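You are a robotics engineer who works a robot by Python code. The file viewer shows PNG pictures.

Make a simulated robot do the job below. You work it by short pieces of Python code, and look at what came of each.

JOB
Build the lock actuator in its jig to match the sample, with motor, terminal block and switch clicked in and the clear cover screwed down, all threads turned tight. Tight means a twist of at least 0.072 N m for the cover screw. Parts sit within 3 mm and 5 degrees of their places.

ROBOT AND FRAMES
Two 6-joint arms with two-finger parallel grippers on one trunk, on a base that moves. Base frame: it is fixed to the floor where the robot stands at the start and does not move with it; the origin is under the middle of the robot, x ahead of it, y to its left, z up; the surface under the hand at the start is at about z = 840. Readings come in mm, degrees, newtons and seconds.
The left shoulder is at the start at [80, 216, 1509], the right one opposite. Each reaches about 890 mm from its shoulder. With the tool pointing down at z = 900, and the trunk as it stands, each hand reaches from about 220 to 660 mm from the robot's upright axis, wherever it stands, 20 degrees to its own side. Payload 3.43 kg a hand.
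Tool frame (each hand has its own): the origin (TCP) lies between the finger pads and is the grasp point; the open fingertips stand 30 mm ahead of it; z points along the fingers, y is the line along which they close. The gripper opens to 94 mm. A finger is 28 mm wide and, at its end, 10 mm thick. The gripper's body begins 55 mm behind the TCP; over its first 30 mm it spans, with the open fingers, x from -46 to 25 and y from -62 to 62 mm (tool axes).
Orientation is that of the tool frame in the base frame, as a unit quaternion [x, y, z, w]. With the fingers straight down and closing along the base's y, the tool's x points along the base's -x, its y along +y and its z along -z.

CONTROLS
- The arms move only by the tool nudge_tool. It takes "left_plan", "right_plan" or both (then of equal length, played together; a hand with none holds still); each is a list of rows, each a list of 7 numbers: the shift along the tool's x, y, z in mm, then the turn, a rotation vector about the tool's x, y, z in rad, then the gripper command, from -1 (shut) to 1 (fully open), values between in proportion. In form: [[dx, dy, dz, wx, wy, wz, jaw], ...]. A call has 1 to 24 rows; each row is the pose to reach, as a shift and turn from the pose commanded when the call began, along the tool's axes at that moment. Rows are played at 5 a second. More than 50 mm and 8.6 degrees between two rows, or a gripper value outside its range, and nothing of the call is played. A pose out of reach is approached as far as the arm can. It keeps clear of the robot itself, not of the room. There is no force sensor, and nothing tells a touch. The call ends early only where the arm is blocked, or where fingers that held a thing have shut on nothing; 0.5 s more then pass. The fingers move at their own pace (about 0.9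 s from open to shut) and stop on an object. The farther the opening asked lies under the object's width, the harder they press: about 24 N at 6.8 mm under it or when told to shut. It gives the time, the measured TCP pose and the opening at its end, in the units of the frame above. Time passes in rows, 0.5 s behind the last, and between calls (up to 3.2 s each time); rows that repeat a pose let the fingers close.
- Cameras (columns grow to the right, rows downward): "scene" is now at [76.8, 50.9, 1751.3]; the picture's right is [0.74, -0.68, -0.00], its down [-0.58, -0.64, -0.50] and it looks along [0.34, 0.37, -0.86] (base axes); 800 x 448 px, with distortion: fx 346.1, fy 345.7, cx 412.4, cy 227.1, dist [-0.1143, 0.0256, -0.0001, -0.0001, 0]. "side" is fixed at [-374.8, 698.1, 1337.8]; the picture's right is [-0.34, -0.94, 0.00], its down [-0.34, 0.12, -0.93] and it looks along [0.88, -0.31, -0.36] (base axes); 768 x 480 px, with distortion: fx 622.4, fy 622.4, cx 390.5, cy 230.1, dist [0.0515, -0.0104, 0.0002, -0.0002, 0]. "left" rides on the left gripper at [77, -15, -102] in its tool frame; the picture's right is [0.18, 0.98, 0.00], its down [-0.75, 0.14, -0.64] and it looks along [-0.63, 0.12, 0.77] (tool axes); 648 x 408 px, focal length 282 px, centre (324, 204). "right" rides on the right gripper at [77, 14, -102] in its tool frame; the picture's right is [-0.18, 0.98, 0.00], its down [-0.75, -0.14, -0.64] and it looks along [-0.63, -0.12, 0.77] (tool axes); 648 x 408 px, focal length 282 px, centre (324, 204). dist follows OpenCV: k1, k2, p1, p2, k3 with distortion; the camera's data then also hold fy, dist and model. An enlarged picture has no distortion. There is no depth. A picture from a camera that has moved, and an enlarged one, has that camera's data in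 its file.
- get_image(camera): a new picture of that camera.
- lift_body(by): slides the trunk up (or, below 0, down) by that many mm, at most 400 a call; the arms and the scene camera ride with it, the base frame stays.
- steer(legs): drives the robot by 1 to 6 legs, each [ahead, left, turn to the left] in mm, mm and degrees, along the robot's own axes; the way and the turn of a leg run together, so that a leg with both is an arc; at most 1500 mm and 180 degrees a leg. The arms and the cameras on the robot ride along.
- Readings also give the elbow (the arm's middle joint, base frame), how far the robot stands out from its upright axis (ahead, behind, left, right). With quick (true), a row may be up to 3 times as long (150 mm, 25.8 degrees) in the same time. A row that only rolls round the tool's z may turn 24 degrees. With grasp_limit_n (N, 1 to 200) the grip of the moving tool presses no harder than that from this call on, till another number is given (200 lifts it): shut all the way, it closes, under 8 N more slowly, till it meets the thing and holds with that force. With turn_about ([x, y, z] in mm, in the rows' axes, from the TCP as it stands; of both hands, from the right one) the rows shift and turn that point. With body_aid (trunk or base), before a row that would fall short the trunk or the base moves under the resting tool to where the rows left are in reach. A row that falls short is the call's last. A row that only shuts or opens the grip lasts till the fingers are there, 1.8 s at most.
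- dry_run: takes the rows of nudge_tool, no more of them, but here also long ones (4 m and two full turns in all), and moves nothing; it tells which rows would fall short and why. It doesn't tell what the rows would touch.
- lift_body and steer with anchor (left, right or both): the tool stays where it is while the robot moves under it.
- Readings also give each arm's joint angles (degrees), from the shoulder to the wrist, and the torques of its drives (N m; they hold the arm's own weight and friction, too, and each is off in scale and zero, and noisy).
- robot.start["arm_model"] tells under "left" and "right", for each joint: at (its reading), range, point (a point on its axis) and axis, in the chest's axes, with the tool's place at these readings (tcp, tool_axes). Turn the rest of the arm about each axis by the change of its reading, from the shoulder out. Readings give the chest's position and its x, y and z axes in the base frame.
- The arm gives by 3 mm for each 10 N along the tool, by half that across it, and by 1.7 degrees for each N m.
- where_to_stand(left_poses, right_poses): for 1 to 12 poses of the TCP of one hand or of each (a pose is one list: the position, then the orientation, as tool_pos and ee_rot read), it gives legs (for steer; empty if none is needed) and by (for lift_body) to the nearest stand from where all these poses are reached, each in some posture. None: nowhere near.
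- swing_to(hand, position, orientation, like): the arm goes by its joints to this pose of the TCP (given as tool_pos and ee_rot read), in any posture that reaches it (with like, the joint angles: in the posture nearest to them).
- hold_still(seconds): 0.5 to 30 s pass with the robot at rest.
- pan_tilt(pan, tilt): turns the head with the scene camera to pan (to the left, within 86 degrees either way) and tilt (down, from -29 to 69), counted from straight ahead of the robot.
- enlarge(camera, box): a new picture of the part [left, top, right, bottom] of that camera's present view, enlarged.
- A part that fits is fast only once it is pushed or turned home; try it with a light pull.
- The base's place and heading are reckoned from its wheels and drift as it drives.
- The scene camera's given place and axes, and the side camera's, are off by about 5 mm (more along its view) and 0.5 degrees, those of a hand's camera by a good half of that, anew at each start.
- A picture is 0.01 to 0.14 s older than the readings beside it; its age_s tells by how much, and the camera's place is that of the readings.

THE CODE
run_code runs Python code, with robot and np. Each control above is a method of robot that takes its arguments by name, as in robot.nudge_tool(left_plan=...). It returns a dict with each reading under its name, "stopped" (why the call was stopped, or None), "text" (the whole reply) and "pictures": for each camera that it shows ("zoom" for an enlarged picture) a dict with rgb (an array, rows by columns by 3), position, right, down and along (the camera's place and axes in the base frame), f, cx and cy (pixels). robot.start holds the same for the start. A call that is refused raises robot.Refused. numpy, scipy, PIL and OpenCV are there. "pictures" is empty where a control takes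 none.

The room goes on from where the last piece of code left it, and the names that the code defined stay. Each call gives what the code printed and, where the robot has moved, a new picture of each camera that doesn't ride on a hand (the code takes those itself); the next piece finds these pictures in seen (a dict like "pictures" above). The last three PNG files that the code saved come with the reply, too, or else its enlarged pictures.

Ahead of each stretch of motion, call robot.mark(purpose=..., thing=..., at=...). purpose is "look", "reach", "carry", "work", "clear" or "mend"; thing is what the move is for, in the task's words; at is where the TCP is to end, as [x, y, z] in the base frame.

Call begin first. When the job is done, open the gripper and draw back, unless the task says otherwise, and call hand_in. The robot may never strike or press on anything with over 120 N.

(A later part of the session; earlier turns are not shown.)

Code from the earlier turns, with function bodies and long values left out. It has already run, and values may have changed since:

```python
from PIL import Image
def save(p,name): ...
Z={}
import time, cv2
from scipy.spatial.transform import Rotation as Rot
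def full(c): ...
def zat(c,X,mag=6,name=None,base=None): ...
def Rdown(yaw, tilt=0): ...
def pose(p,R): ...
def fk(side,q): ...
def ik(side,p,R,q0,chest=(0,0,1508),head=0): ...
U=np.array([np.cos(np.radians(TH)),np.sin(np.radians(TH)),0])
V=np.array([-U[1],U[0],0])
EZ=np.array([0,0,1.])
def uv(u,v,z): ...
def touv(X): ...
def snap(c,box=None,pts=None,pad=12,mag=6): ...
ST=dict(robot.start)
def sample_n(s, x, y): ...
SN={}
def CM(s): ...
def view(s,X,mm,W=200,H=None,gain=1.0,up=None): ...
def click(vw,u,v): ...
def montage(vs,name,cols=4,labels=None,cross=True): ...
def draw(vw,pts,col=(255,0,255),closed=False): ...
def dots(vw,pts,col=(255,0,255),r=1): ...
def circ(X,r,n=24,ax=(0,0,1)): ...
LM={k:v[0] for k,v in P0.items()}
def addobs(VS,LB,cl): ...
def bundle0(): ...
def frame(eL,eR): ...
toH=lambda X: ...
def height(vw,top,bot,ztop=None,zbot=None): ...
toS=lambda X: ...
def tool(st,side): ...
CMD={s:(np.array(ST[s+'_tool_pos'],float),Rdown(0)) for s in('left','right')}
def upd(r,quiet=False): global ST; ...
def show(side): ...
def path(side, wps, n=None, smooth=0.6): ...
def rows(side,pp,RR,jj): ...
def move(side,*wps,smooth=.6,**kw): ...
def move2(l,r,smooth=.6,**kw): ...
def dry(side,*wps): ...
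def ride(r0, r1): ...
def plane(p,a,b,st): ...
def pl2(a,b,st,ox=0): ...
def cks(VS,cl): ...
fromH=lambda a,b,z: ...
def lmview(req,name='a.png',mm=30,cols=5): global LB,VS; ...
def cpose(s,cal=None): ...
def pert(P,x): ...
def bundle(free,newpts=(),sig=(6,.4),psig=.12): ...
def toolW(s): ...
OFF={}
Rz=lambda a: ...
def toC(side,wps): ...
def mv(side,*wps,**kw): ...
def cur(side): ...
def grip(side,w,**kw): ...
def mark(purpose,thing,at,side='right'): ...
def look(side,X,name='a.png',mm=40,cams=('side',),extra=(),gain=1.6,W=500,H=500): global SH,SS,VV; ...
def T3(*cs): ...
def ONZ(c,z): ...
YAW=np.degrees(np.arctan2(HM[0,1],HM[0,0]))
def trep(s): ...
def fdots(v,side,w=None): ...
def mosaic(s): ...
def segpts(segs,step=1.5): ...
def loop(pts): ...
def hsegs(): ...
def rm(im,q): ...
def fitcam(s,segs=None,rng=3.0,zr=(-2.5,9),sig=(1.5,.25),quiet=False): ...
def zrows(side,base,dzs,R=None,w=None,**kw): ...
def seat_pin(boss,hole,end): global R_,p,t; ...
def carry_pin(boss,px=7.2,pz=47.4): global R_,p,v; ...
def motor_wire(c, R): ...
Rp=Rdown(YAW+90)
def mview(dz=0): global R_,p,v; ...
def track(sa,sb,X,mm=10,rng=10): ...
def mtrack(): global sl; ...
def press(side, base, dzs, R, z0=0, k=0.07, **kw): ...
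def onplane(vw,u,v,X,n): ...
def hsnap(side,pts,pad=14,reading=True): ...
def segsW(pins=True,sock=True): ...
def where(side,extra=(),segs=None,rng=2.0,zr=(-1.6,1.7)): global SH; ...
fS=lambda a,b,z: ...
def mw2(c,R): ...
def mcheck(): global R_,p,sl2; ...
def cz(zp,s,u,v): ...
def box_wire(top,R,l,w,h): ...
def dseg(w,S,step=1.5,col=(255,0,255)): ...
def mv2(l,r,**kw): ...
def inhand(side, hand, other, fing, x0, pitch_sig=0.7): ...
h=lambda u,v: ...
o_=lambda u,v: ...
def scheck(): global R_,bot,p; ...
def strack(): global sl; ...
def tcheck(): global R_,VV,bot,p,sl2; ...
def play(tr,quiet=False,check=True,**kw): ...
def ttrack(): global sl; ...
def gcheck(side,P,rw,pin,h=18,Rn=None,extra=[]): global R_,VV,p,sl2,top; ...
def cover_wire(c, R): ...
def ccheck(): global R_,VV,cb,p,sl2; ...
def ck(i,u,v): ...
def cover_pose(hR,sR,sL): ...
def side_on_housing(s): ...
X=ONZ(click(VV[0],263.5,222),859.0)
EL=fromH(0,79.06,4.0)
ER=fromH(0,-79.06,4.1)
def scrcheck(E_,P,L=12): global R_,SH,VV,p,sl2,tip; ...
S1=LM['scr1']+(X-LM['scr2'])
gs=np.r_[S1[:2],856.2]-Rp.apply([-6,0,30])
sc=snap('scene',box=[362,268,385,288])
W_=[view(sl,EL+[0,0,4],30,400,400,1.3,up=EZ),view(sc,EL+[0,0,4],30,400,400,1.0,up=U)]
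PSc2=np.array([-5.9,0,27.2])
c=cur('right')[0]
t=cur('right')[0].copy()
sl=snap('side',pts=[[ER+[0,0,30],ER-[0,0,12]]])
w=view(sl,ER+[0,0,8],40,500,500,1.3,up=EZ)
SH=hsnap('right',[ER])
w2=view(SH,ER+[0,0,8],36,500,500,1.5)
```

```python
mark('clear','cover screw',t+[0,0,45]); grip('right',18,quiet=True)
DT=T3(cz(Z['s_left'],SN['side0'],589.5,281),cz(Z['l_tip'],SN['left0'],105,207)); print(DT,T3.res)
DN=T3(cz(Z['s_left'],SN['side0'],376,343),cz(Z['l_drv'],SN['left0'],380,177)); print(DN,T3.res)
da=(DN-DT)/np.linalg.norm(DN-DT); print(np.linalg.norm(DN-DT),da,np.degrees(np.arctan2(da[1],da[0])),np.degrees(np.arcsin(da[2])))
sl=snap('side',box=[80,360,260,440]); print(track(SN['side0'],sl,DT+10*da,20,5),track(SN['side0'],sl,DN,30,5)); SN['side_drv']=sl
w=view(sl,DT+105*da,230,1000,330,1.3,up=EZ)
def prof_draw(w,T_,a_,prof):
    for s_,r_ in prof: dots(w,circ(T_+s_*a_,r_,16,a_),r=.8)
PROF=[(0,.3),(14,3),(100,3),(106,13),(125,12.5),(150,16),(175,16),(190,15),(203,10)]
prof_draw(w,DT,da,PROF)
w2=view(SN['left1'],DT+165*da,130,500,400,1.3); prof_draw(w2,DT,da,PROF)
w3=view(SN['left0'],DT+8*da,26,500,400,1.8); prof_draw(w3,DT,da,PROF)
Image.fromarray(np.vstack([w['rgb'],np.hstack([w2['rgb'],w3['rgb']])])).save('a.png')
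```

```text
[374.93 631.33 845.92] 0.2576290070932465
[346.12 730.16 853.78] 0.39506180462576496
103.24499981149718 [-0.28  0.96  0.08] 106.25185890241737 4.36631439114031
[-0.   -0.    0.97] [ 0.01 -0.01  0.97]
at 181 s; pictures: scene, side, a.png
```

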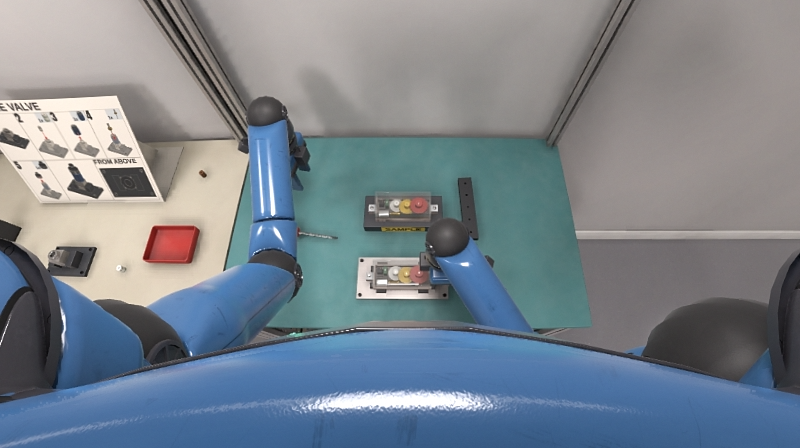

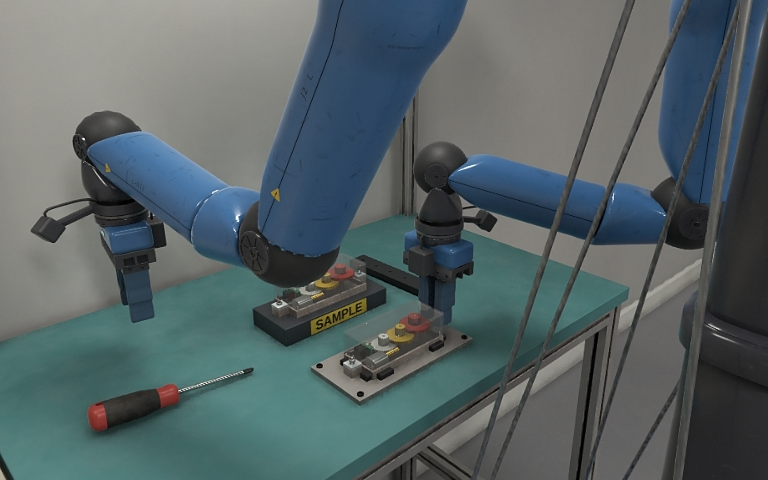

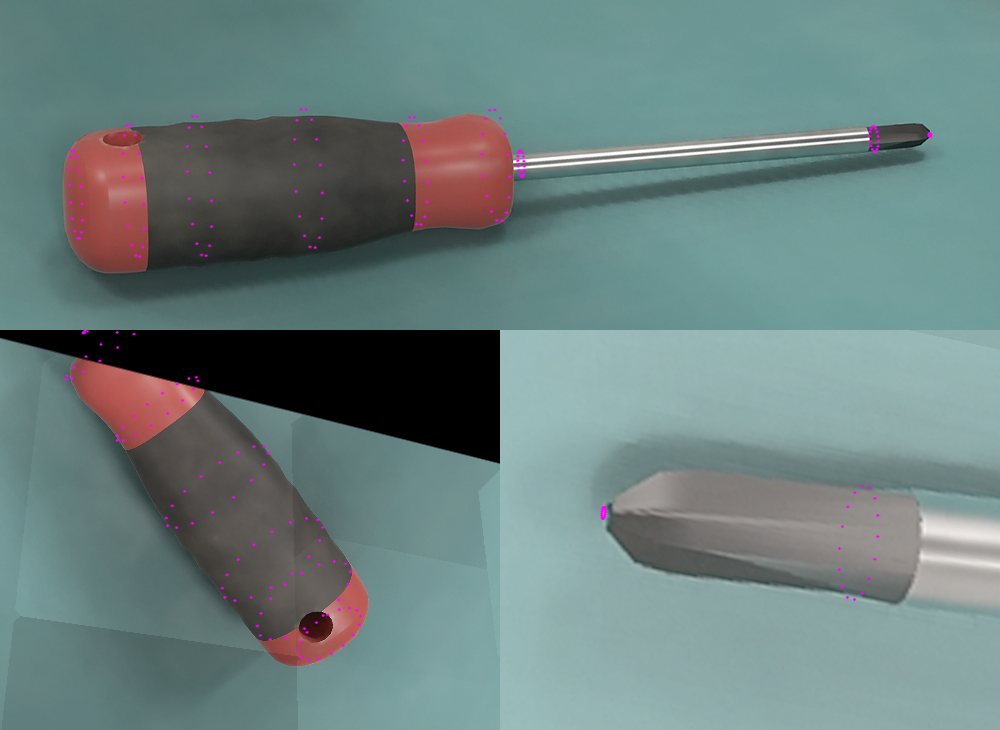

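```python
DT=np.array([374.85,631.6,846.2]); dh=106.25; ds=3.5
da=np.array([np.cos(np.radians(dh))*np.cos(np.radians(ds)),np.sin(np.radians(dh))*np.cos(np.radians(ds)),np.sin(np.radians(ds))])
ch=uv(20,237,1508); Gh=uv(460,420,1060); RhR=Rdown(113.4,-45); RhL=Rdown(113.4,41.5); zt=RhR.apply([0,0,1])
print(ik('left',Gh-RhL.apply([0,0,19.4]),RhL,[20,10,0,100,0,-100,60],ch,24)); print(ik('right',Gh-53*zt,RhR,[-30,10,0,100,0,-100,-60],ch,24)); print(ik('right',Gh-130*zt,RhR,[-30,10,0,100,0,-100,-60],ch,24))
for E_ in(EL,ER): print(ik('right',E_+[0,0,190],Rdown(60),[-30,10,0,100,0,-100,0],ch,24))
Rd=Rdown(dh-180); G0=DT+118*da; gd=np.r_[G0[:2],873.2]; print(G0,touv(G0))
OFF['left'][0]=np.array([-1.0,-4.0,1.5]); c=cur('right')[0]
mark('reach','screwdriver',gd,'left')
mv2([(gd+[0,0,50],Rd,50,35),(gd+[0,0,4],Rd,50,14)],[(c+[0,0,9]-1*V,Rp,18,9),(c+[0,0,40]-8*V,Rp,30,20),(uv(540,130,950),Rp,50,25)])
look('left',G0,None,mm=110,H=450,extra=[[G0-60*da,G0+60*da]])
for w in VV: prof_draw(w,DT,da,PROF); fdots(w,'left')
montage(VV,'a.png',2,cross=False)
```

```text
(array([  17.36,    4.3 ,    0.  ,  105.87,   45.05, -115.  ,   90.83]), np.float64(7.466087593757487))
(array([-30.79,  11.6 ,   0.  ,  99.86,  37.29, -85.19, -52.87]), np.float64(3.387128695945984e-13))
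(array([-23.99,  10.78,   0.  , 111.39,  40.41, -97.33, -50.9 ]), np.float64(2.7324850943206225e-13))
(array([ -38.76,   25.84,    0.  ,   81.91,    0.  , -107.76,    2.76]), np.float64(1.7049695098234315e-11))
(array([ -21.95,   13.06,    0.  ,  101.12,   -0.  , -114.19,  -14.05]), np.float64(2.2250445609758714e-12))
[341.89 744.67 853.4 ] [612.38 544.45 853.4 ]
t=182.7 left pos [340.3 748.8 874.5] err [-2.59  0.13 -1.2 ] rot err [-0.11 -0.34  0.27] w 50.0 q [14.9, 2.2, 0.0, 96.7, 0.3, -98.6, -112.3] tq [0.68, 9.95, 0.72, 7.66, -0.01, -0.13, -0.02] chest [65.9, 288.1, 1427.4]
t=182.7 right pos [442.7 342.1 948.9] err [-1.9   1.11  0.1 ] rot err [0.06 0.1  0.33] w 49.2 q [-21.2, -5.9, 0.0, 118.7, 0.2, -112.7, -68.6] tq [-0.14, 5.69, -0.66, 6.81, -0.13, 0.13, -0.07] chest [65.9, 288.1, 1427.4]
at 183 s; pictures: scene, side, a.png
```

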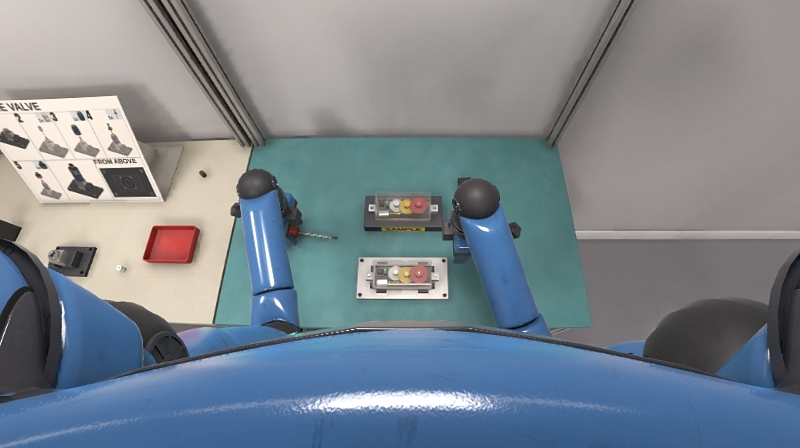

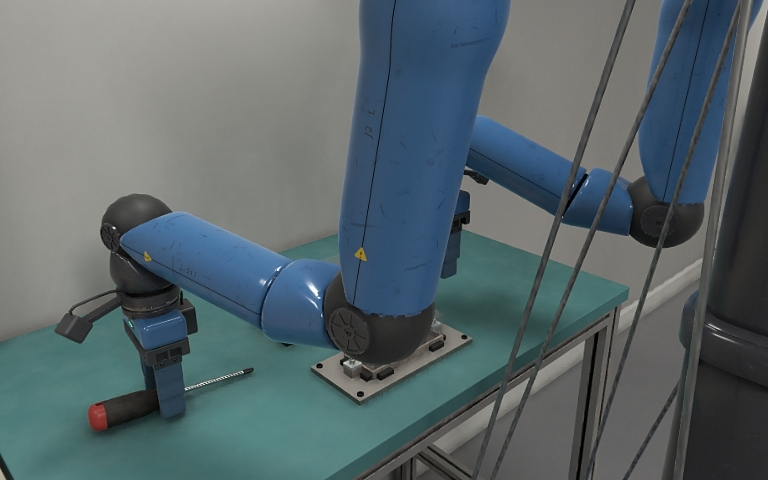

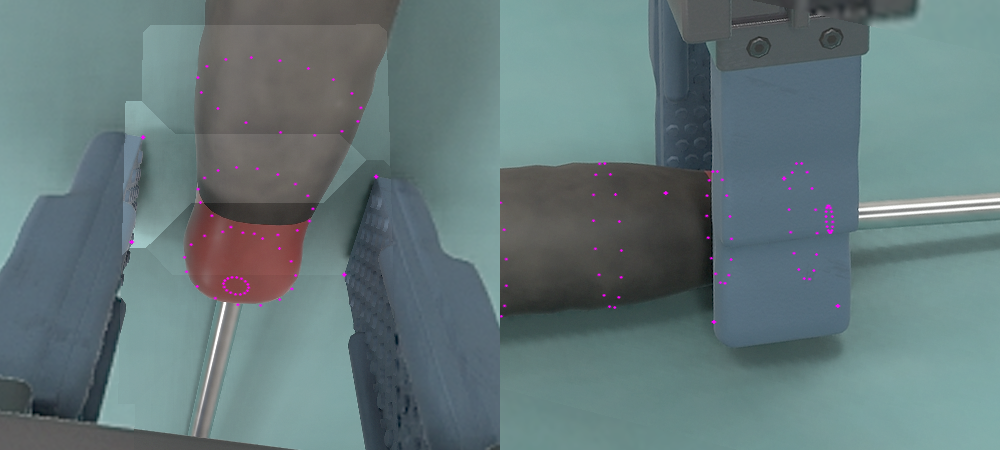

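```python
zrows('left',gd,[.5],R=Rd,quiet=True); grip('left',0)
GD_CMD=(CMD['left'][0].copy(),CMD['left'][1])
mark('carry','screwdriver',Gh,'left')
mv('left',(gd+[0,0,15],Rd,0,10),(gd+[0,0,70],Rd,0,25))
dz=np.array([0,0,69.5])
look('left',G0+dz,None,mm=110,H=450,extra=[[G0+dz-60*da,G0+dz+60*da]])
sl=snap('side',pts=[[DT+dz,DT+dz+205*da]]); w=view(sl,DT+dz+105*da,240,1000,330,1.3,up=EZ); prof_draw(w,DT+dz,da,PROF); fdots(w,'left'); save(w,'b.png')
prof_draw(VV[0],DT+dz,da,PROF); save(VV[0],'a.png')
```

```text
t=184.5 left pos [341.3 751.2 871.5] err [-1.59  2.53 -0.7 ] rot err [-0.11 -0.34  0.18] w 27.0 q [14.9, 2.3, 0.0, 95.9, 0.3, -98.0, -112.3] tq [0.97, 9.71, 0.25, 7.02, 0.01, 0.06, -0.04] chest [65.8, 287.9, 1427.4]
t=186.1 left pos [340.8 749.4 941.3] err [-2.09  0.73 -0.4 ] rot err [-0.11 -0.34  0.18] w 27.0 q [14.7, 3.6, 0.0, 107.0, 0.3, -110.4, -112.2] tq [0.95, 11.02, 0.85, 7.42, 0.03, -0.13, -0.06] chest [66.0, 288.1, 1427.3]
at 186 s; pictures: scene, side, b.png, a.png
```

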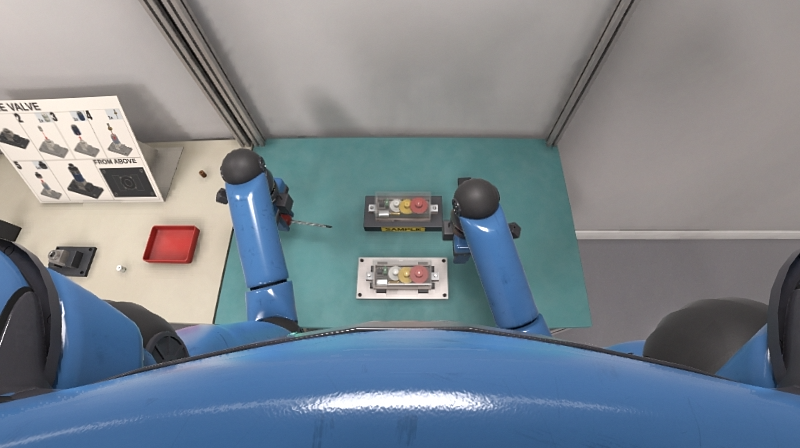

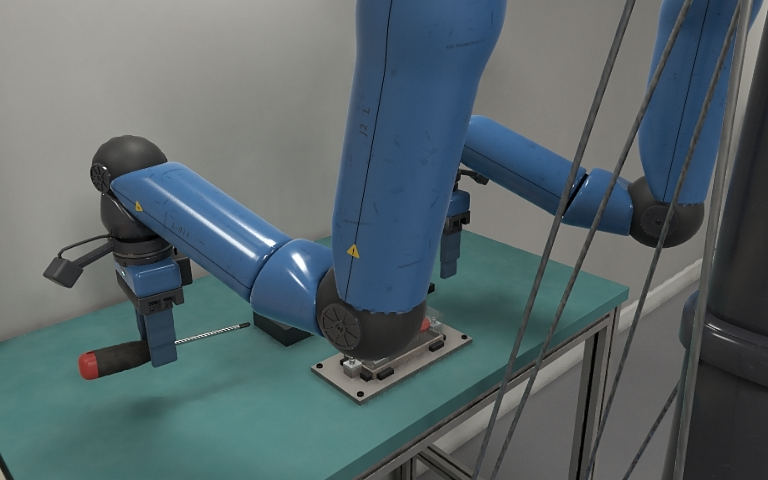

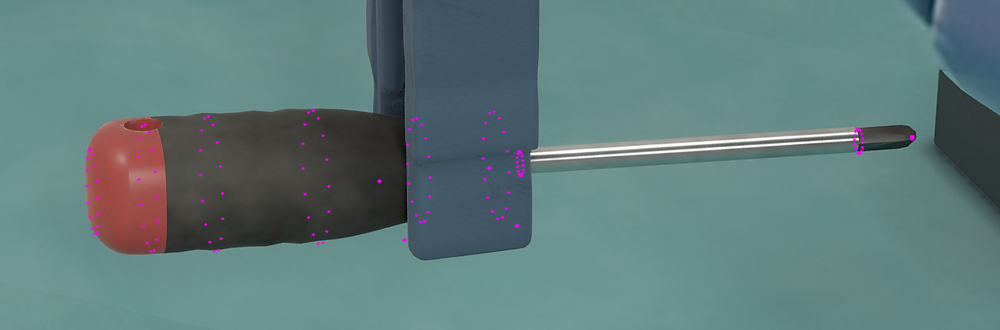

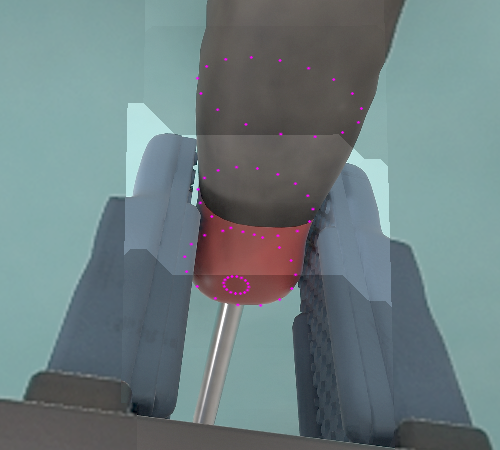

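```python
r0=dict(ST); r=upd(robot.lift_body(by=80)); ride(r0,ST); print(r['stopped'],ST['chest position'])
r0=dict(ST); r=upd(robot.steer(legs=[[-156,0,0]])); ride(r0,ST); print(r['stopped'],ST['robot x, y, heading'],touv(np.array(ST['chest position']))); show('left');show('right')
ch=np.array(ST['chest position'])
for Gv,Gz,th in[(330,1050,45),(300,1040,45),(330,1030,50),(270,1040,45)]:
    Gh=uv(470,Gv,Gz); RhR=Rdown(113.4,-th); RhL=Rdown(113.4,90-th-3.4); zt=RhR.apply([0,0,1])
    print(Gv,Gz,th,ik('left',Gh-RhL.apply([0,0,20.3]),RhL,[20,10,0,100,0,-100,60],ch,24)[0],ik('right',Gh-53*zt,RhR,[-30,10,0,100,0,-100,-60],ch,24)[0],ik('right',Gh-135*zt,RhR,[-30,10,0,100,0,-100,-60],ch,24)[0])
```

```text
None [66.7, 288.0, 1508.3]
None [-80.1, 222.0, 24.1] [  16.08  234.41 1508.4 ]
t=189.6 left pos [ 194.4  685.  1022.4] err [-2.53  3.05 -0.4 ] rot err [-0.11 -0.34  0.22] w 26.8 q [14.8, 3.7, 0.0, 106.9, 0.3, -110.4, -112.2] tq [0.81, 10.36, 0.77, 7.6, 0.06, -0.03, -0.06] chest [-79.5, 221.1, 1508.4]
t=189.6 right pos [ 297.9  277.  1029.2] err [-1.15  2.63 -0.7 ] rot err [ 0.1  -0.06  0.27] w 49.2 q [-21.3, -6.0, 0.0, 118.8, 0.2, -112.7, -68.5] tq [0.07, 5.52, -1.03, 7.1, -0.09, 0.23, -0.12] chest [-79.5, 221.1, 1508.4]
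330 1050 45 [   4.14    4.43    0.    104.55   43.84 -107.18   99.5 ] [-18.76   7.45   0.   103.38  41.87 -91.87 -61.91] [ -10.45    8.26    0.    113.39   45.88 -104.83  -59.79]
300 1040 45 [  -0.42    3.94    0.    103.31   42.95 -102.94  101.54] [-14.53   5.75   0.   103.67  43.14 -93.51 -65.79] [  -5.93    6.95    0.    113.11   47.12 -106.55  -63.76]
330 1030 50 [   1.83    4.04    0.    103.62   38.2  -105.54   98.89] [-16.64   5.61   0.    99.    47.12 -86.71 -67.78] [ -7.44   5.34   0.   109.03  50.3  -99.66 -66.19]
270 1040 45 [ -4.98   4.14   0.   103.07  42.24 -99.97 104.78] [-10.14   4.74   0.   104.91  44.37 -96.54 -68.64] [  -1.33    6.65    0.    113.49   48.58 -109.55  -66.51]
at 190 s; pictures: scene, side
```

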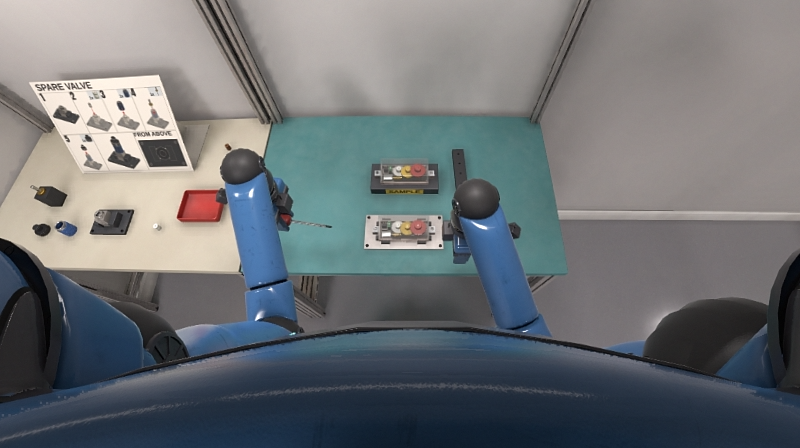

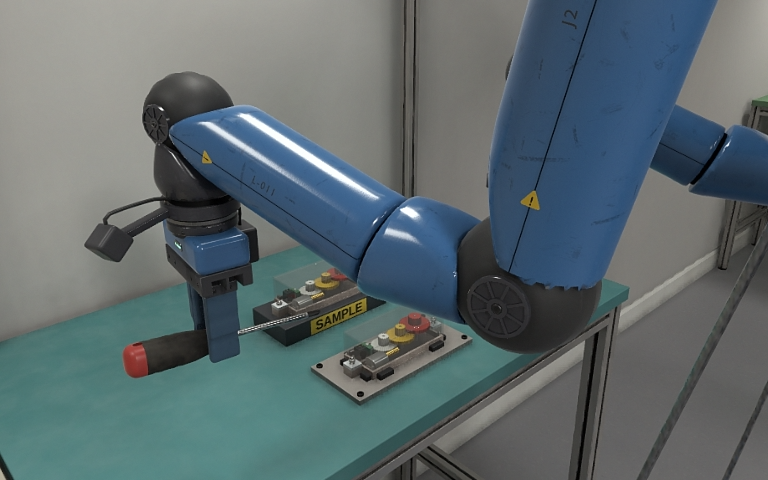

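```python
OFF['left'][0]=np.array([-1.3,-4.5,1.3]); OFF['right'][0]=np.array([-2.2,-4.9,1.2]); OFF['left'][1]=Rz(-.3); OFF['right'][1]=Rz(-.3)
Gh=uv(470,310,1045); RhR=Rdown(113.4,-45); RhL=Rdown(113.4,41.6); zt=RhR.apply([0,0,1]); PL=Gh-RhL.apply([0,0,20.3])
wl=[(uv(465,470,1030),Rdown(15,0),0,40),(uv(470,380,1045),Rdown(85,18),0,40),(PL,RhL,0,30)]; wr=[(uv(440,150,1065),Rdown(113.4,-25),56,30),(Gh-142*zt,RhR,56,30)]
# test the whole way, including the last approach
n=len(path('left',toC('left',wl))[0]); tl=path('left',toC('left',wl),16); tr2=path('right',toC('right',wr),16)
ext=[130,110,90,75,65,58,53,48]
tl=(np.vstack([tl[0]]+[tl[0][-1:]]*8),Rot.concatenate([tl[1]]+[tl[1][15]]*8),np.r_[tl[2],[0]*8])
tr2=(np.vstack([tr2[0]]+[Gh-e*zt-OFF['right'][0] for e in ext]),Rot.concatenate([tr2[1]]+[tr2[1][15]]*8),np.r_[tr2[2],[56]*8])
tx=robot.dry_run(left_plan=rows('left',*tl),right_plan=rows('right',*tr2))['text']; print(n,tx)
mark('carry','screwdriver',PL,'left')
mv2(wl,wr)
def drv_views():
    global VV,SH
    T_=Gh+118*zt
    SH=hsnap('right',[[Gh-90*zt+d for d in(25*U,-25*U)]+[T_]]); s_=snap('side',pts=[[Gh-130*zt,T_]]); 
    VV=[view(SH,Gh-50*zt,130,500,500,1.5),view(s_,Gh-10*zt,260,500,500,1.3,up=EZ)]
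    for w in VV: prof_draw(w,T_,-zt,PROF); fdots(w,'right'); fdots(w,'left')
    montage(VV,'a.png',2,cross=False)
drv_views()
```

```text
26 left hand would fall short: row 9, 10, 11, 12, 13, 14, 15, 16, 17, 18, 19, 20, 21, 22, 23, 24 (row 9: joint 5 at its end (1 is at the shoulder); short by 5.0 mm and 3.0 degrees; another posture of the arm reaches the last pose; with body_aid the robot looks for a place from which the rows are in reach)
Traceback (most recent call last):
  File "code105", line 11, in <module>
    mv2(wl,wr)
    ~~~^^^^^^^
  File "code66", line 1, in mv2
    def mv2(l,r,**kw): return move2(toC('left',l),toC('right',r),**kw)
                              ~~~~~^^^^^^^^^^^^^^^^^^^^^^^^^^^^^^^^^^^
  File "code19", line 42, in move2
    n=max(len(path('left',l)[0]),len(path('right',r)[0])); return play({'left':path('left',l,n,smooth),'right':path('right',r,n,smooth)},**kw)
                                                                  ~~~~^^^^^^^^^^^^^^^^^^^^^^^^^^^^^^^^^^^^^^^^^^^^^^^^^^^^^^^^^^^^^^^^^^^^^^^^
  File "code75", line 9, in play
    if tx.strip()!='every row is in reach': raise RuntimeError('dry run: '+tx)
                                            ^^^^^^^^^^^^^^^^^^^^^^^^^^^^^^^^^^
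RuntimeError: dry run: left hand would fall short: row 14, 15, 16, 17, 18, 19, 20, 21, 23 (row 14: joint 5 at its end (1 is at the shoulder); short by 7.0 mm and 5.0 degrees; another posture of the arm reaches the last pose; with body_aid the robot looks for a place from which the rows are in reach)
at 190 s; pictures: scene, side
```

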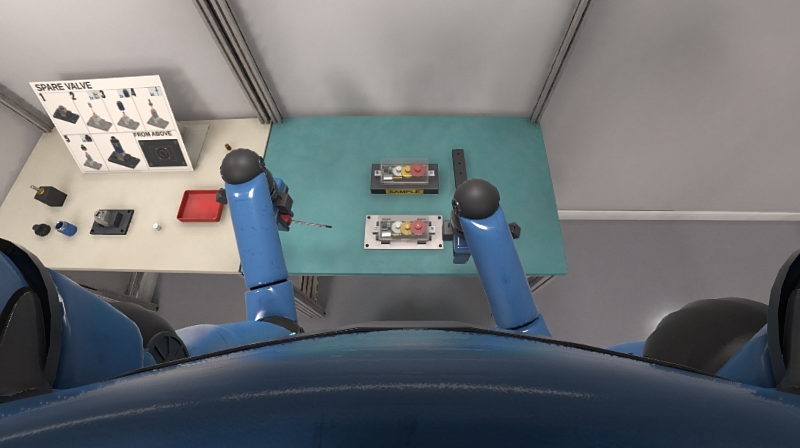

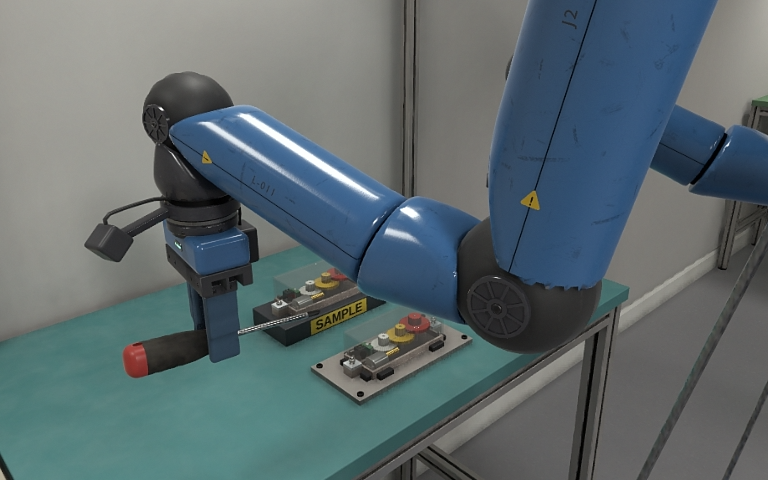

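```python
RU=lambda a:Rot.from_rotvec(np.radians(a)*Rz(23.4).apply([1,0,0]))
wl=[(uv(462,490,1028),RU(-8)*Rdown(-12),0,40),(uv(468,405,1042),RU(-24)*Rdown(50),0,40),(PL,RhL,0,30)]
n=len(path('left',toC('left',wl))[0]); tl=path('left',toC('left',wl),16); tr2=path('right',toC('right',wr),16)
tl=(np.vstack([tl[0]]+[tl[0][-1:]]*8),Rot.concatenate([tl[1]]+[tl[1][15]]*8),np.r_[tl[2],[0]*8])
tr2=(np.vstack([tr2[0]]+[Gh-e*zt-OFF['right'][0] for e in ext]),Rot.concatenate([tr2[1]]+[tr2[1][15]]*8),np.r_[tr2[2],[56]*8])
tx=robot.dry_run(left_plan=rows('left',*tl),right_plan=rows('right',*tr2))['text']; print(n,tx)
def drv_views():
    global VV,SH
    T_=Gh+118*zt
    SH=hsnap('right',[[Gh-90*zt+d for d in(25*U,-25*U)]+[T_]]); s_=snap('side',pts=[[Gh-130*zt,T_]]); 
    VV=[view(SH,Gh-50*zt,130,500,500,1.5),view(s_,Gh-10*zt,260,500,500,1.3,up=EZ)]
    for w in VV: prof_draw(w,T_,-zt,PROF); fdots(w,'right'); fdots(w,'left')
    montage(VV,'a.png',2,cross=False)
if 'every' in tx or 'row 24 (' in tx[:45]:
    mv2(wl,wr); drv_views()
```

```text
25 left hand would fall short: row 15, 16, 17, 18, 19, 20, 21, 22, 23, 24 (row 15: joint 5 at its end (1 is at the shoulder); short by 15.0 mm and 320.0 degrees; another posture of the arm reaches the last pose; with body_aid the robot looks for a place from which the rows are in reach)
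at 190 s; pictures: scene, side
```

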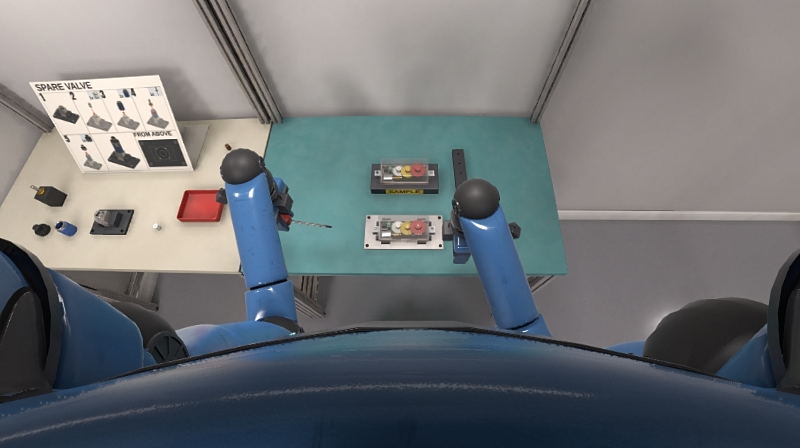

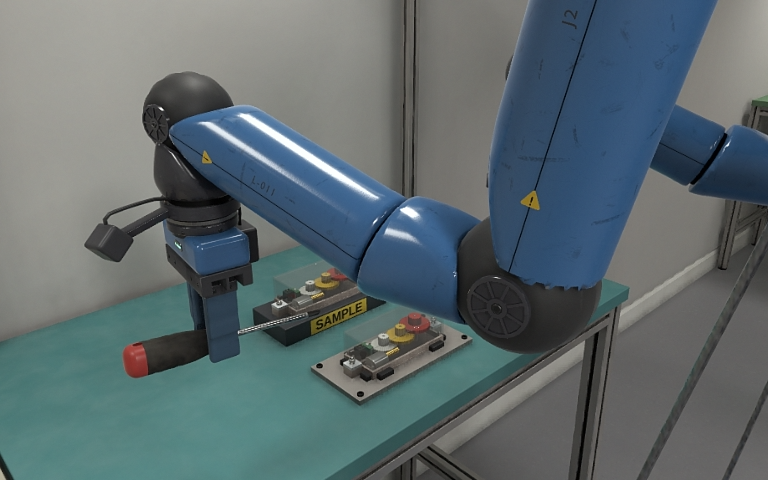

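```python
def rows(side,pp,RR,jj):
    p0,R0=CMD[side]; out=[]; prev=np.zeros(3)
    for i in range(len(pp)):
        w=(R0.inv()*RR[i]).as_rotvec(); a=np.linalg.norm(w)
        if a>1e-9:
            w2=w*(1-2*np.pi/a)
            if np.linalg.norm(w2-prev)<np.linalg.norm(w-prev): w=w2
        prev=w; out.append([*map(float,R0.inv().apply(pp[i]-p0)),*map(float,w),float(np.clip(jj[i]/47-1,-1,1))])
    return out
tx=robot.dry_run(left_plan=rows('left',*tl),right_plan=rows('right',*tr2))['text']; print(n,tx)
if 'every' in tx or 'row 24 (' in tx[:45]:
    mv2(wl,wr); drv_views()
```

```text
25 every row is in reach
t=196.2 left pos [ 302.3  493.6 1056.7] err [ 0.6   3.96 -2.18] rot err [-0.26 -0.34  0.16] w 27.1 q [1.9, 4.1, 0.0, 103.6, 43.5, -104.3, 100.3] tq [1.46, 10.37, 0.84, 7.2, 0.86, 0.12, -0.12] chest [-78.8, 223.3, 1507.9]
t=196.2 right pos [ 346.8  388.2 1143.1] err [-1.03  2.68 -1.11] rot err [0.01 0.05 0.07] w 55.1 q [-7.3, 7.8, 0.0, 113.6, 47.1, -106.7, -62.0] tq [0.02, 9.48, -1.04, 6.33, 0.9, 0.59, -0.07] chest [-78.8, 223.3, 1507.9]
at 196 s; pictures: scene, side, a.png
```

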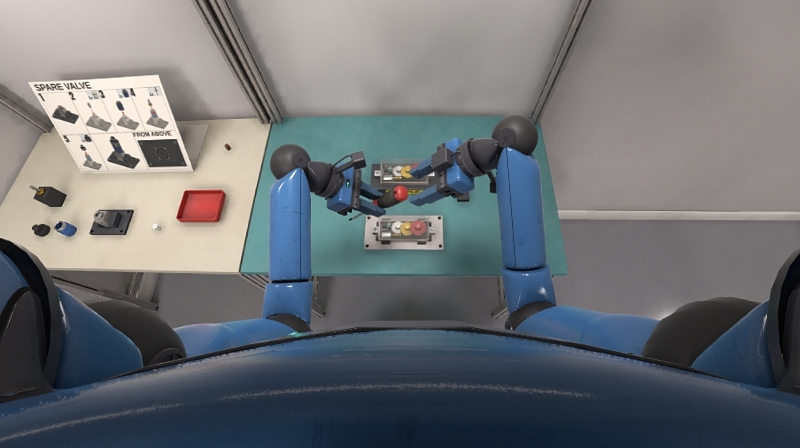

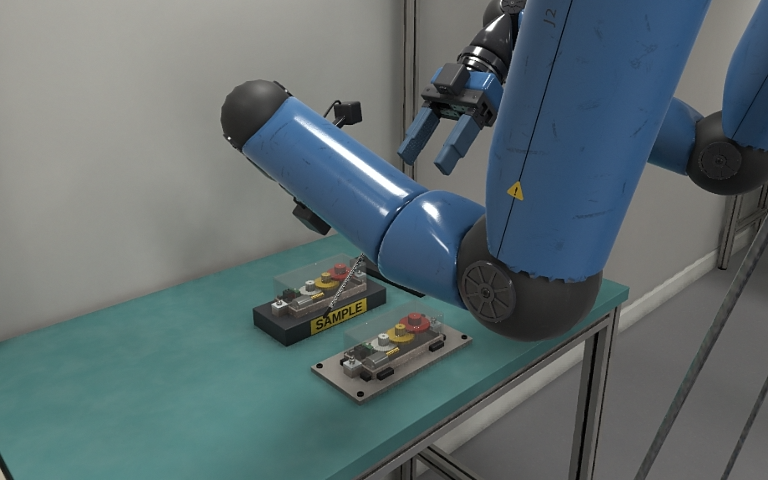

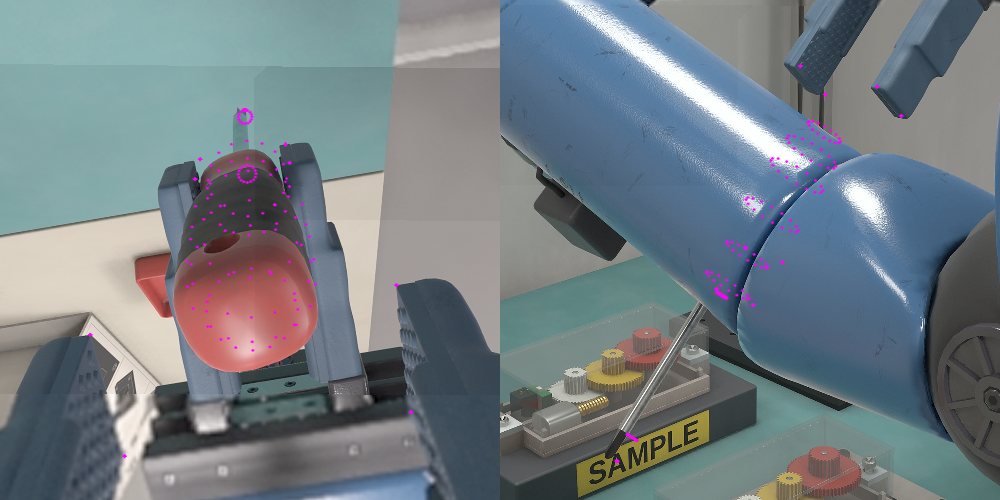

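```python
T_=Gh+118*zt
W_=[view(SH,T_-8*zt,24,333,333,1.6)]+[view(SH,PL+RhL.apply([13.7,b*14.3,30]),24,333,333,1.8) for b in(-1,1)]
for w in W_: dots(w,[T_]); fdots(w,'left')
SLh=hsnap('left',[[Gh-60*zt+d for d in(25*U,-25*U)]+[Gh+60*zt]]); w=view(SLh,Gh,110,500,450,1.6); prof_draw(w,T_,-zt,PROF)
w2=view(SH,Gh-70*zt,56,499,450,1.4)
a=np.linspace(0,2*np.pi,41); sq=np.c_[np.sign(np.cos(a))*np.abs(np.cos(a))**.65,np.sign(np.sin(a))*np.abs(np.sin(a))**.65,0*a]
dots(w2,T_-187*zt+RhR.apply(16*sq),(0,255,255)); dots(w2,T_-129*zt+RhR.apply(12*sq),(0,255,255))
montage(W_,'a.png',3,cross=False); Image.fromarray(np.hstack([w['rgb'],w2['rgb']])).save('b.png')
```

```text
at 196 s; pictures: a.png, b.png
```

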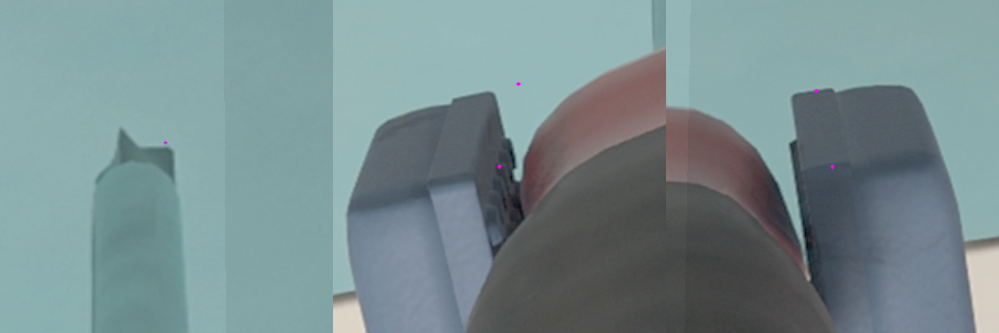

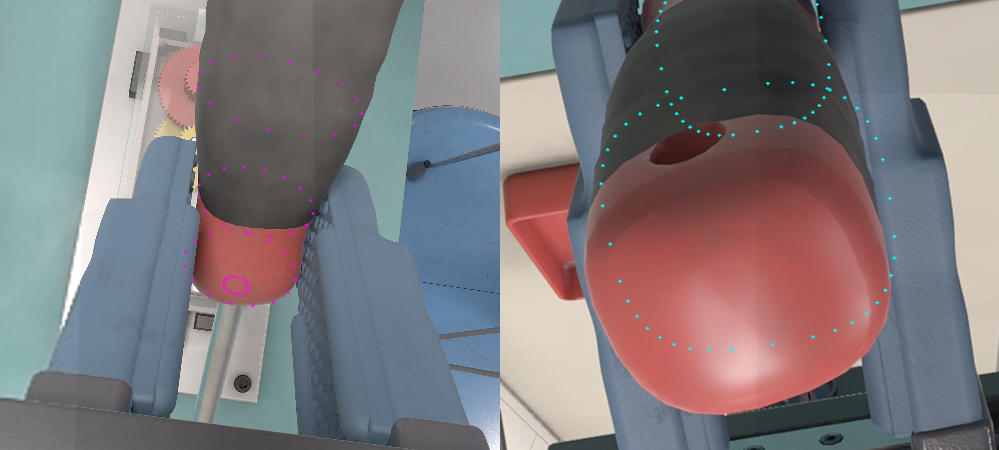

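```python
RhR2=RhR*Rot.from_rotvec(np.radians([.27,.55,0])); PRh=Gh-51*zt+RhR.apply([-2.4,-1.5,0])
mark('reach','screwdriver',PRh)
mv('right',(PRh-60*zt,RhR2,54,25),(PRh,RhR2,46,18))
SH=hsnap('right',[[Gh-90*zt+d for d in(25*U,-25*U)]+[T_]]); p,R_=cur('right')
w=view(SH,p+R_.apply([0,0,20]),110,500,500,1.5); dots(w,p+R_.apply(15.7*sq+[0,0,-18.5]),(0,255,255)); dots(w,p+R_.apply(12*sq+[0,0,40]),(0,255,255)); fdots(w,'right')
w2=view(SH,p+R_.apply([0,0,160]),24,500,500,1.5); dots(w2,[p+R_.apply([0,0,169])]+list(circ(p+R_.apply([0,0,153]),3,12,zt)))
montage([w,w2],'a.png',2,cross=False)
```

```text
t=198.2 right pos [ 321.4  449.9 1079.8] err [-1.58  3.17 -1.76] rot err [ 0.08 -0.01  0.11] w 44.9 q [-17.3, 6.9, 0.0, 103.0, 41.8, -92.1, -63.8] tq [0.09, 9.71, -1.06, 7.37, 1.01, 0.58, -0.11] chest [-78.8, 223.1, 1507.9]
at 198 s; pictures: scene, side, a.png
```

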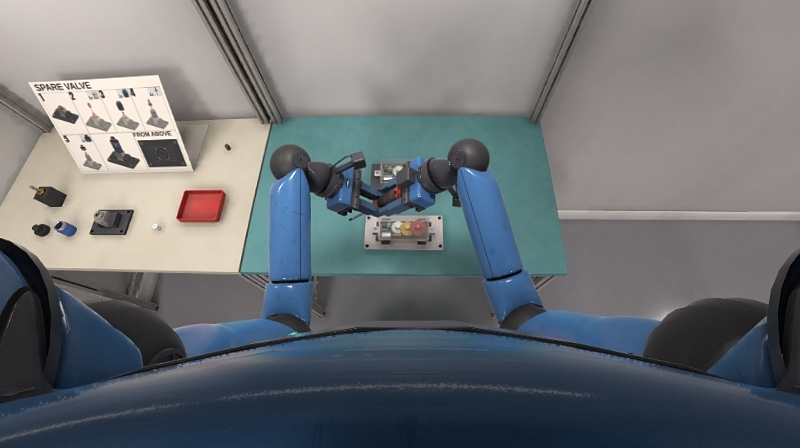

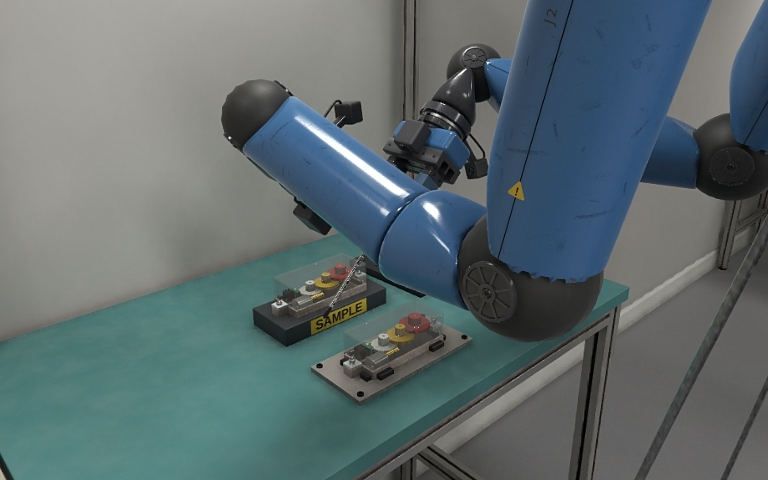

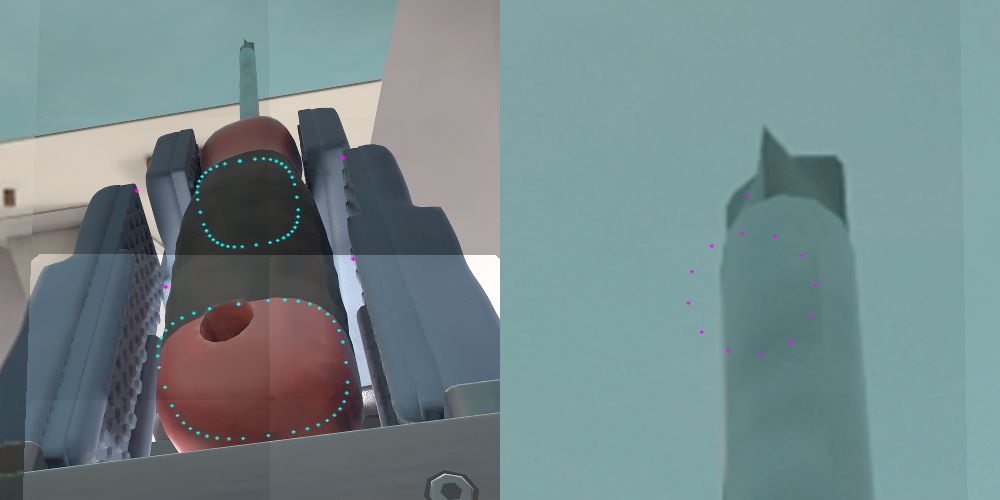

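```python
def toolsnap(side,pts):
    p,R_=cur(side); s=hsnap(side,[p+R_.apply(np.array(g,float)) for g in pts],reading=False); return s,p,R_
def inhand_view(name='a.png',tipT=(0,0,169)):
    global SH,VV
    SH,p,R_=toolsnap('right',[[[20,-25,-30],[-15,25,-30],[0,0,175],[5,0,175]]]); tp=np.array(tipT,float)
    w=view(SH,p+R_.apply([0,0,20]),80,500,500,1.5); dots(w,p+R_.apply(15.7*sq+[0,0,-18.5]),(0,255,255)); dots(w,p+R_.apply(12*sq+[0,0,40]),(0,255,255)); fdots(w,'right')
    w2=view(SH,p+R_.apply([0,0,160]),24,500,500,1.5); dots(w2,[p+R_.apply(tp)]+list(circ(p+R_.apply(tp*(1-16/tp[2])),3,12,R_.apply(EZ))))
    VV=[w,w2]; montage(VV,name,2,cross=False)
inhand_view()
```

```text
at 198 s; pictures: a.png
```

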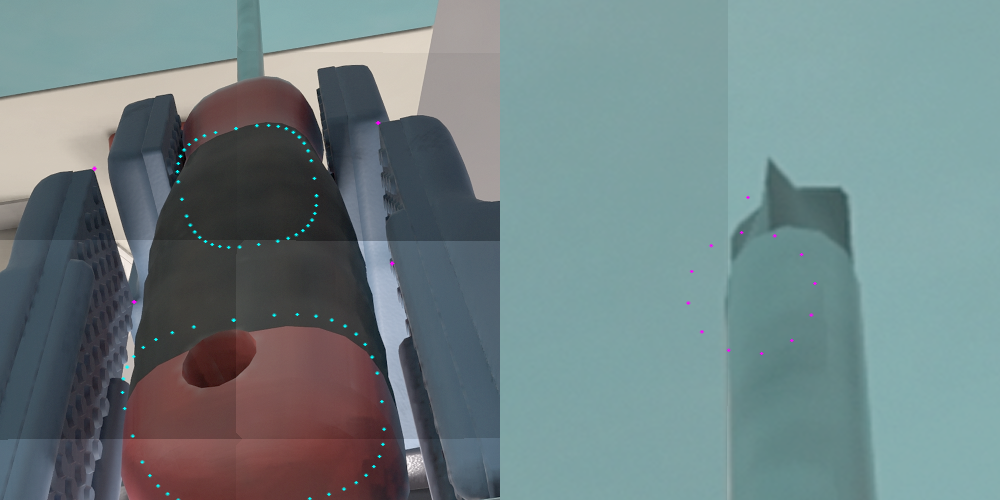

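```python
HAND={'L':(CMD['left'][0].copy(),CMD['left'][1]),'R':(CMD['right'][0].copy(),CMD['right'][1])}
grip('right',0); assert 29<ST['right_width']<36
mark('clear','screwdriver',uv(456,565,1023),'left')
grip('left',56,quiet=True)
mv('left',(PL+RhL.apply([0,0,-38]),RhL,56,18),(uv(466,470,1050),RU(-22)*Rdown(100),56,35),(uv(456,565,1023),Rdown(80),56,35))
inhand_view()
```

```text
t=198.8 right pos [ 320.   449.6 1079.7] err [-2.98  2.87 -1.86] rot err [ 0.16 -0.01 -0.07] w 32.9 q [-17.2, 6.8, 0.0, 103.1, 41.9, -92.2, -63.8] tq [1.14, 10.21, -0.77, 6.84, 0.57, 0.64, -0.15] chest [-78.8, 223.2, 1507.9]
Traceback (most recent call last):
  File "code111", line 5, in <module>
    mv('left',(PL+RhL.apply([0,0,-38]),RhL,56,18),(uv(466,470,1050),RU(-22)*Rdown(100),56,35),(uv(456,565,1023),Rdown(80),56,35))
    ~~^^^^^^^^^^^^^^^^^^^^^^^^^^^^^^^^^^^^^^^^^^^^^^^^^^^^^^^^^^^^^^^^^^^^^^^^^^^^^^^^^^^^^^^^^^^^^^^^^^^^^^^^^^^^^^^^^^^^^^^^^^^
  File "code27", line 11, in mv
    def mv(side,*wps,**kw): return move(side,*toC(side,wps),**kw)
                                   ~~~~^^^^^^^^^^^^^^^^^^^^^^^^^^
  File "code19", line 40, in move
    def move(side,*wps,smooth=.6,**kw): return play({side:path(side,wps,smooth=smooth)},**kw)
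                                               ~~~~^^^^^^^^^^^^^^^^^^^^^^^^^^^^^^^^^^^^^^^^^^
  File "code75", line 9, in play
    if tx.strip()!='every row is in reach': raise RuntimeError('dry run: '+tx)
                                            ^^^^^^^^^^^^^^^^^^^^^^^^^^^^^^^^^^
RuntimeError: dry run: left hand would fall short: row 6, 7, 8, 9 (row 6: joint 5 at its end (1 is at the shoulder); short by 23.0 mm and 4.0 degrees; another posture of the arm reaches the last pose; with body_aid the robot looks for a place from which the rows are in reach)
at 200 s; pictures: scene, side
```

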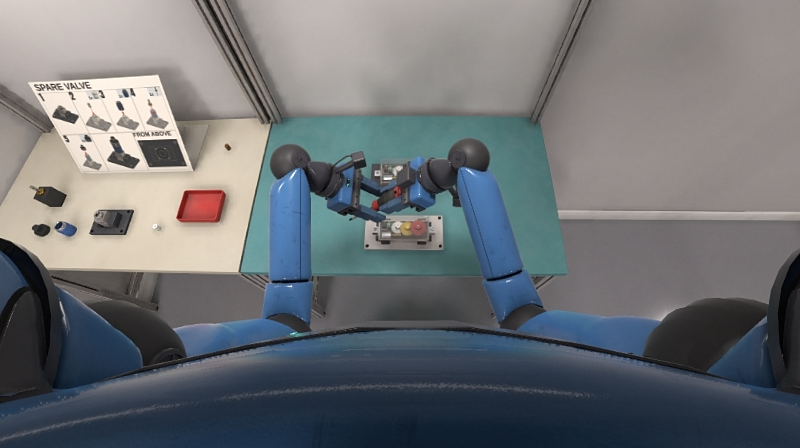

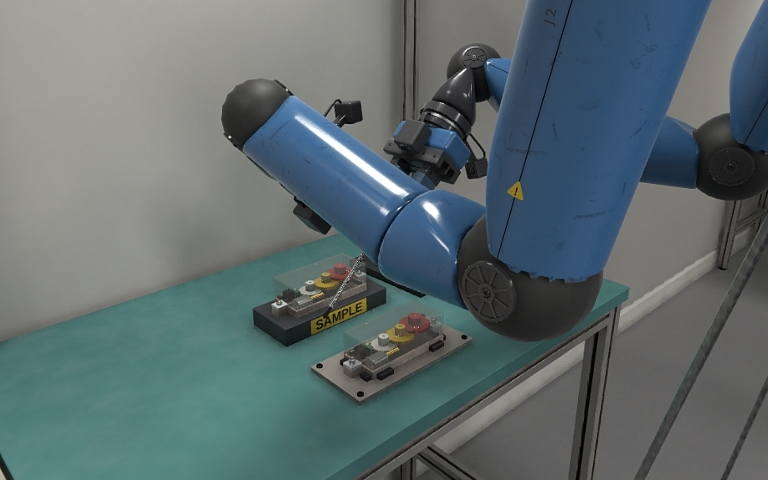

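```python
TIP=np.array([0,0,169.]); Y0=YAW+180
def tw(tip,R,*rest): return (np.array(tip,float)-R.apply(TIP),R,*rest)
p,R_=cur('right'); tip0=p+R_.apply(TIP); SLtop=fromH(0,79.06,11.6); SRtop=fromH(0,-79.06,11.6)
wl=[(PL+55*V+[0,0,8],RhL,56,18),(uv(470,470,1038),RU(-15)*Rdown(100),56,35),(uv(456,565,1023),Rdown(80),56,30),(uv(456,566,1023),Rdown(80),56,.15)]
wr=[tw(tip0-[0,0,3],RhR2,0,1),tw(uv(485,375,930),RU(22)*Rdown(155),0,30),tw(SLtop+8*V+[0,0,30],Rdown(Y0-8),0,25),tw(SLtop+[0,0,16],Rdown(Y0),0,8)]
mark('carry','screwdriver',wr[-1][0])
mv2(wl,wr)
inhand_view()
sl=snap('side',pts=[[SLtop+[0,0,130],SLtop-[0,0,15]],fromH(-30,69,-7),fromH(-9,87,-6)]); p,R_=cur('right')
w=view(sl,SLtop+[0,0,60],120,500,700,1.3,up=EZ); prof_draw(w,p+R_.apply(TIP),EZ,PROF); dots(w,circ(SLtop,3.3,12),(0,255,0))
SH=hsnap('right',[[fromH(a,b,z) for a in(-52,52) for b in(-20,110) for z in(-10,35)]],reading=False); w2=view(SH,SLtop+[0,0,5],50,500,700,1.3); dots(w2,circ(SLtop,3.3,12),(0,255,0))
montage([w,w2],'b.png',2,cross=False)
```

```text
t=203.9 left pos [ 190.1  709.3 1020.6] err [-1.24  3.25 -1.1 ] rot err [-0.35 -0.3   0.21] w 55.9 q [18.3, 5.5, 0.0, 104.7, 0.4, -110.2, 38.2] tq [0.84, 10.93, 0.47, 7.26, 0.04, -0.05, -0.05] chest [-78.7, 223.3, 1507.9]
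t=203.9 right pos [ 313.8  517.6 1056.2] err [-3.24  3.38  0.03] rot err [ 0.14 -0.09  0.2 ] w 32.9 q [-39.1, 27.1, 0.0, 79.9, 0.0, -106.9, -140.5] tq [-0.24, 16.22, -0.82, 6.92, -0.04, 0.0, -0.12] chest [-78.7, 223.3, 1507.9]
at 204 s; pictures: scene, side, a.png, b.png
```

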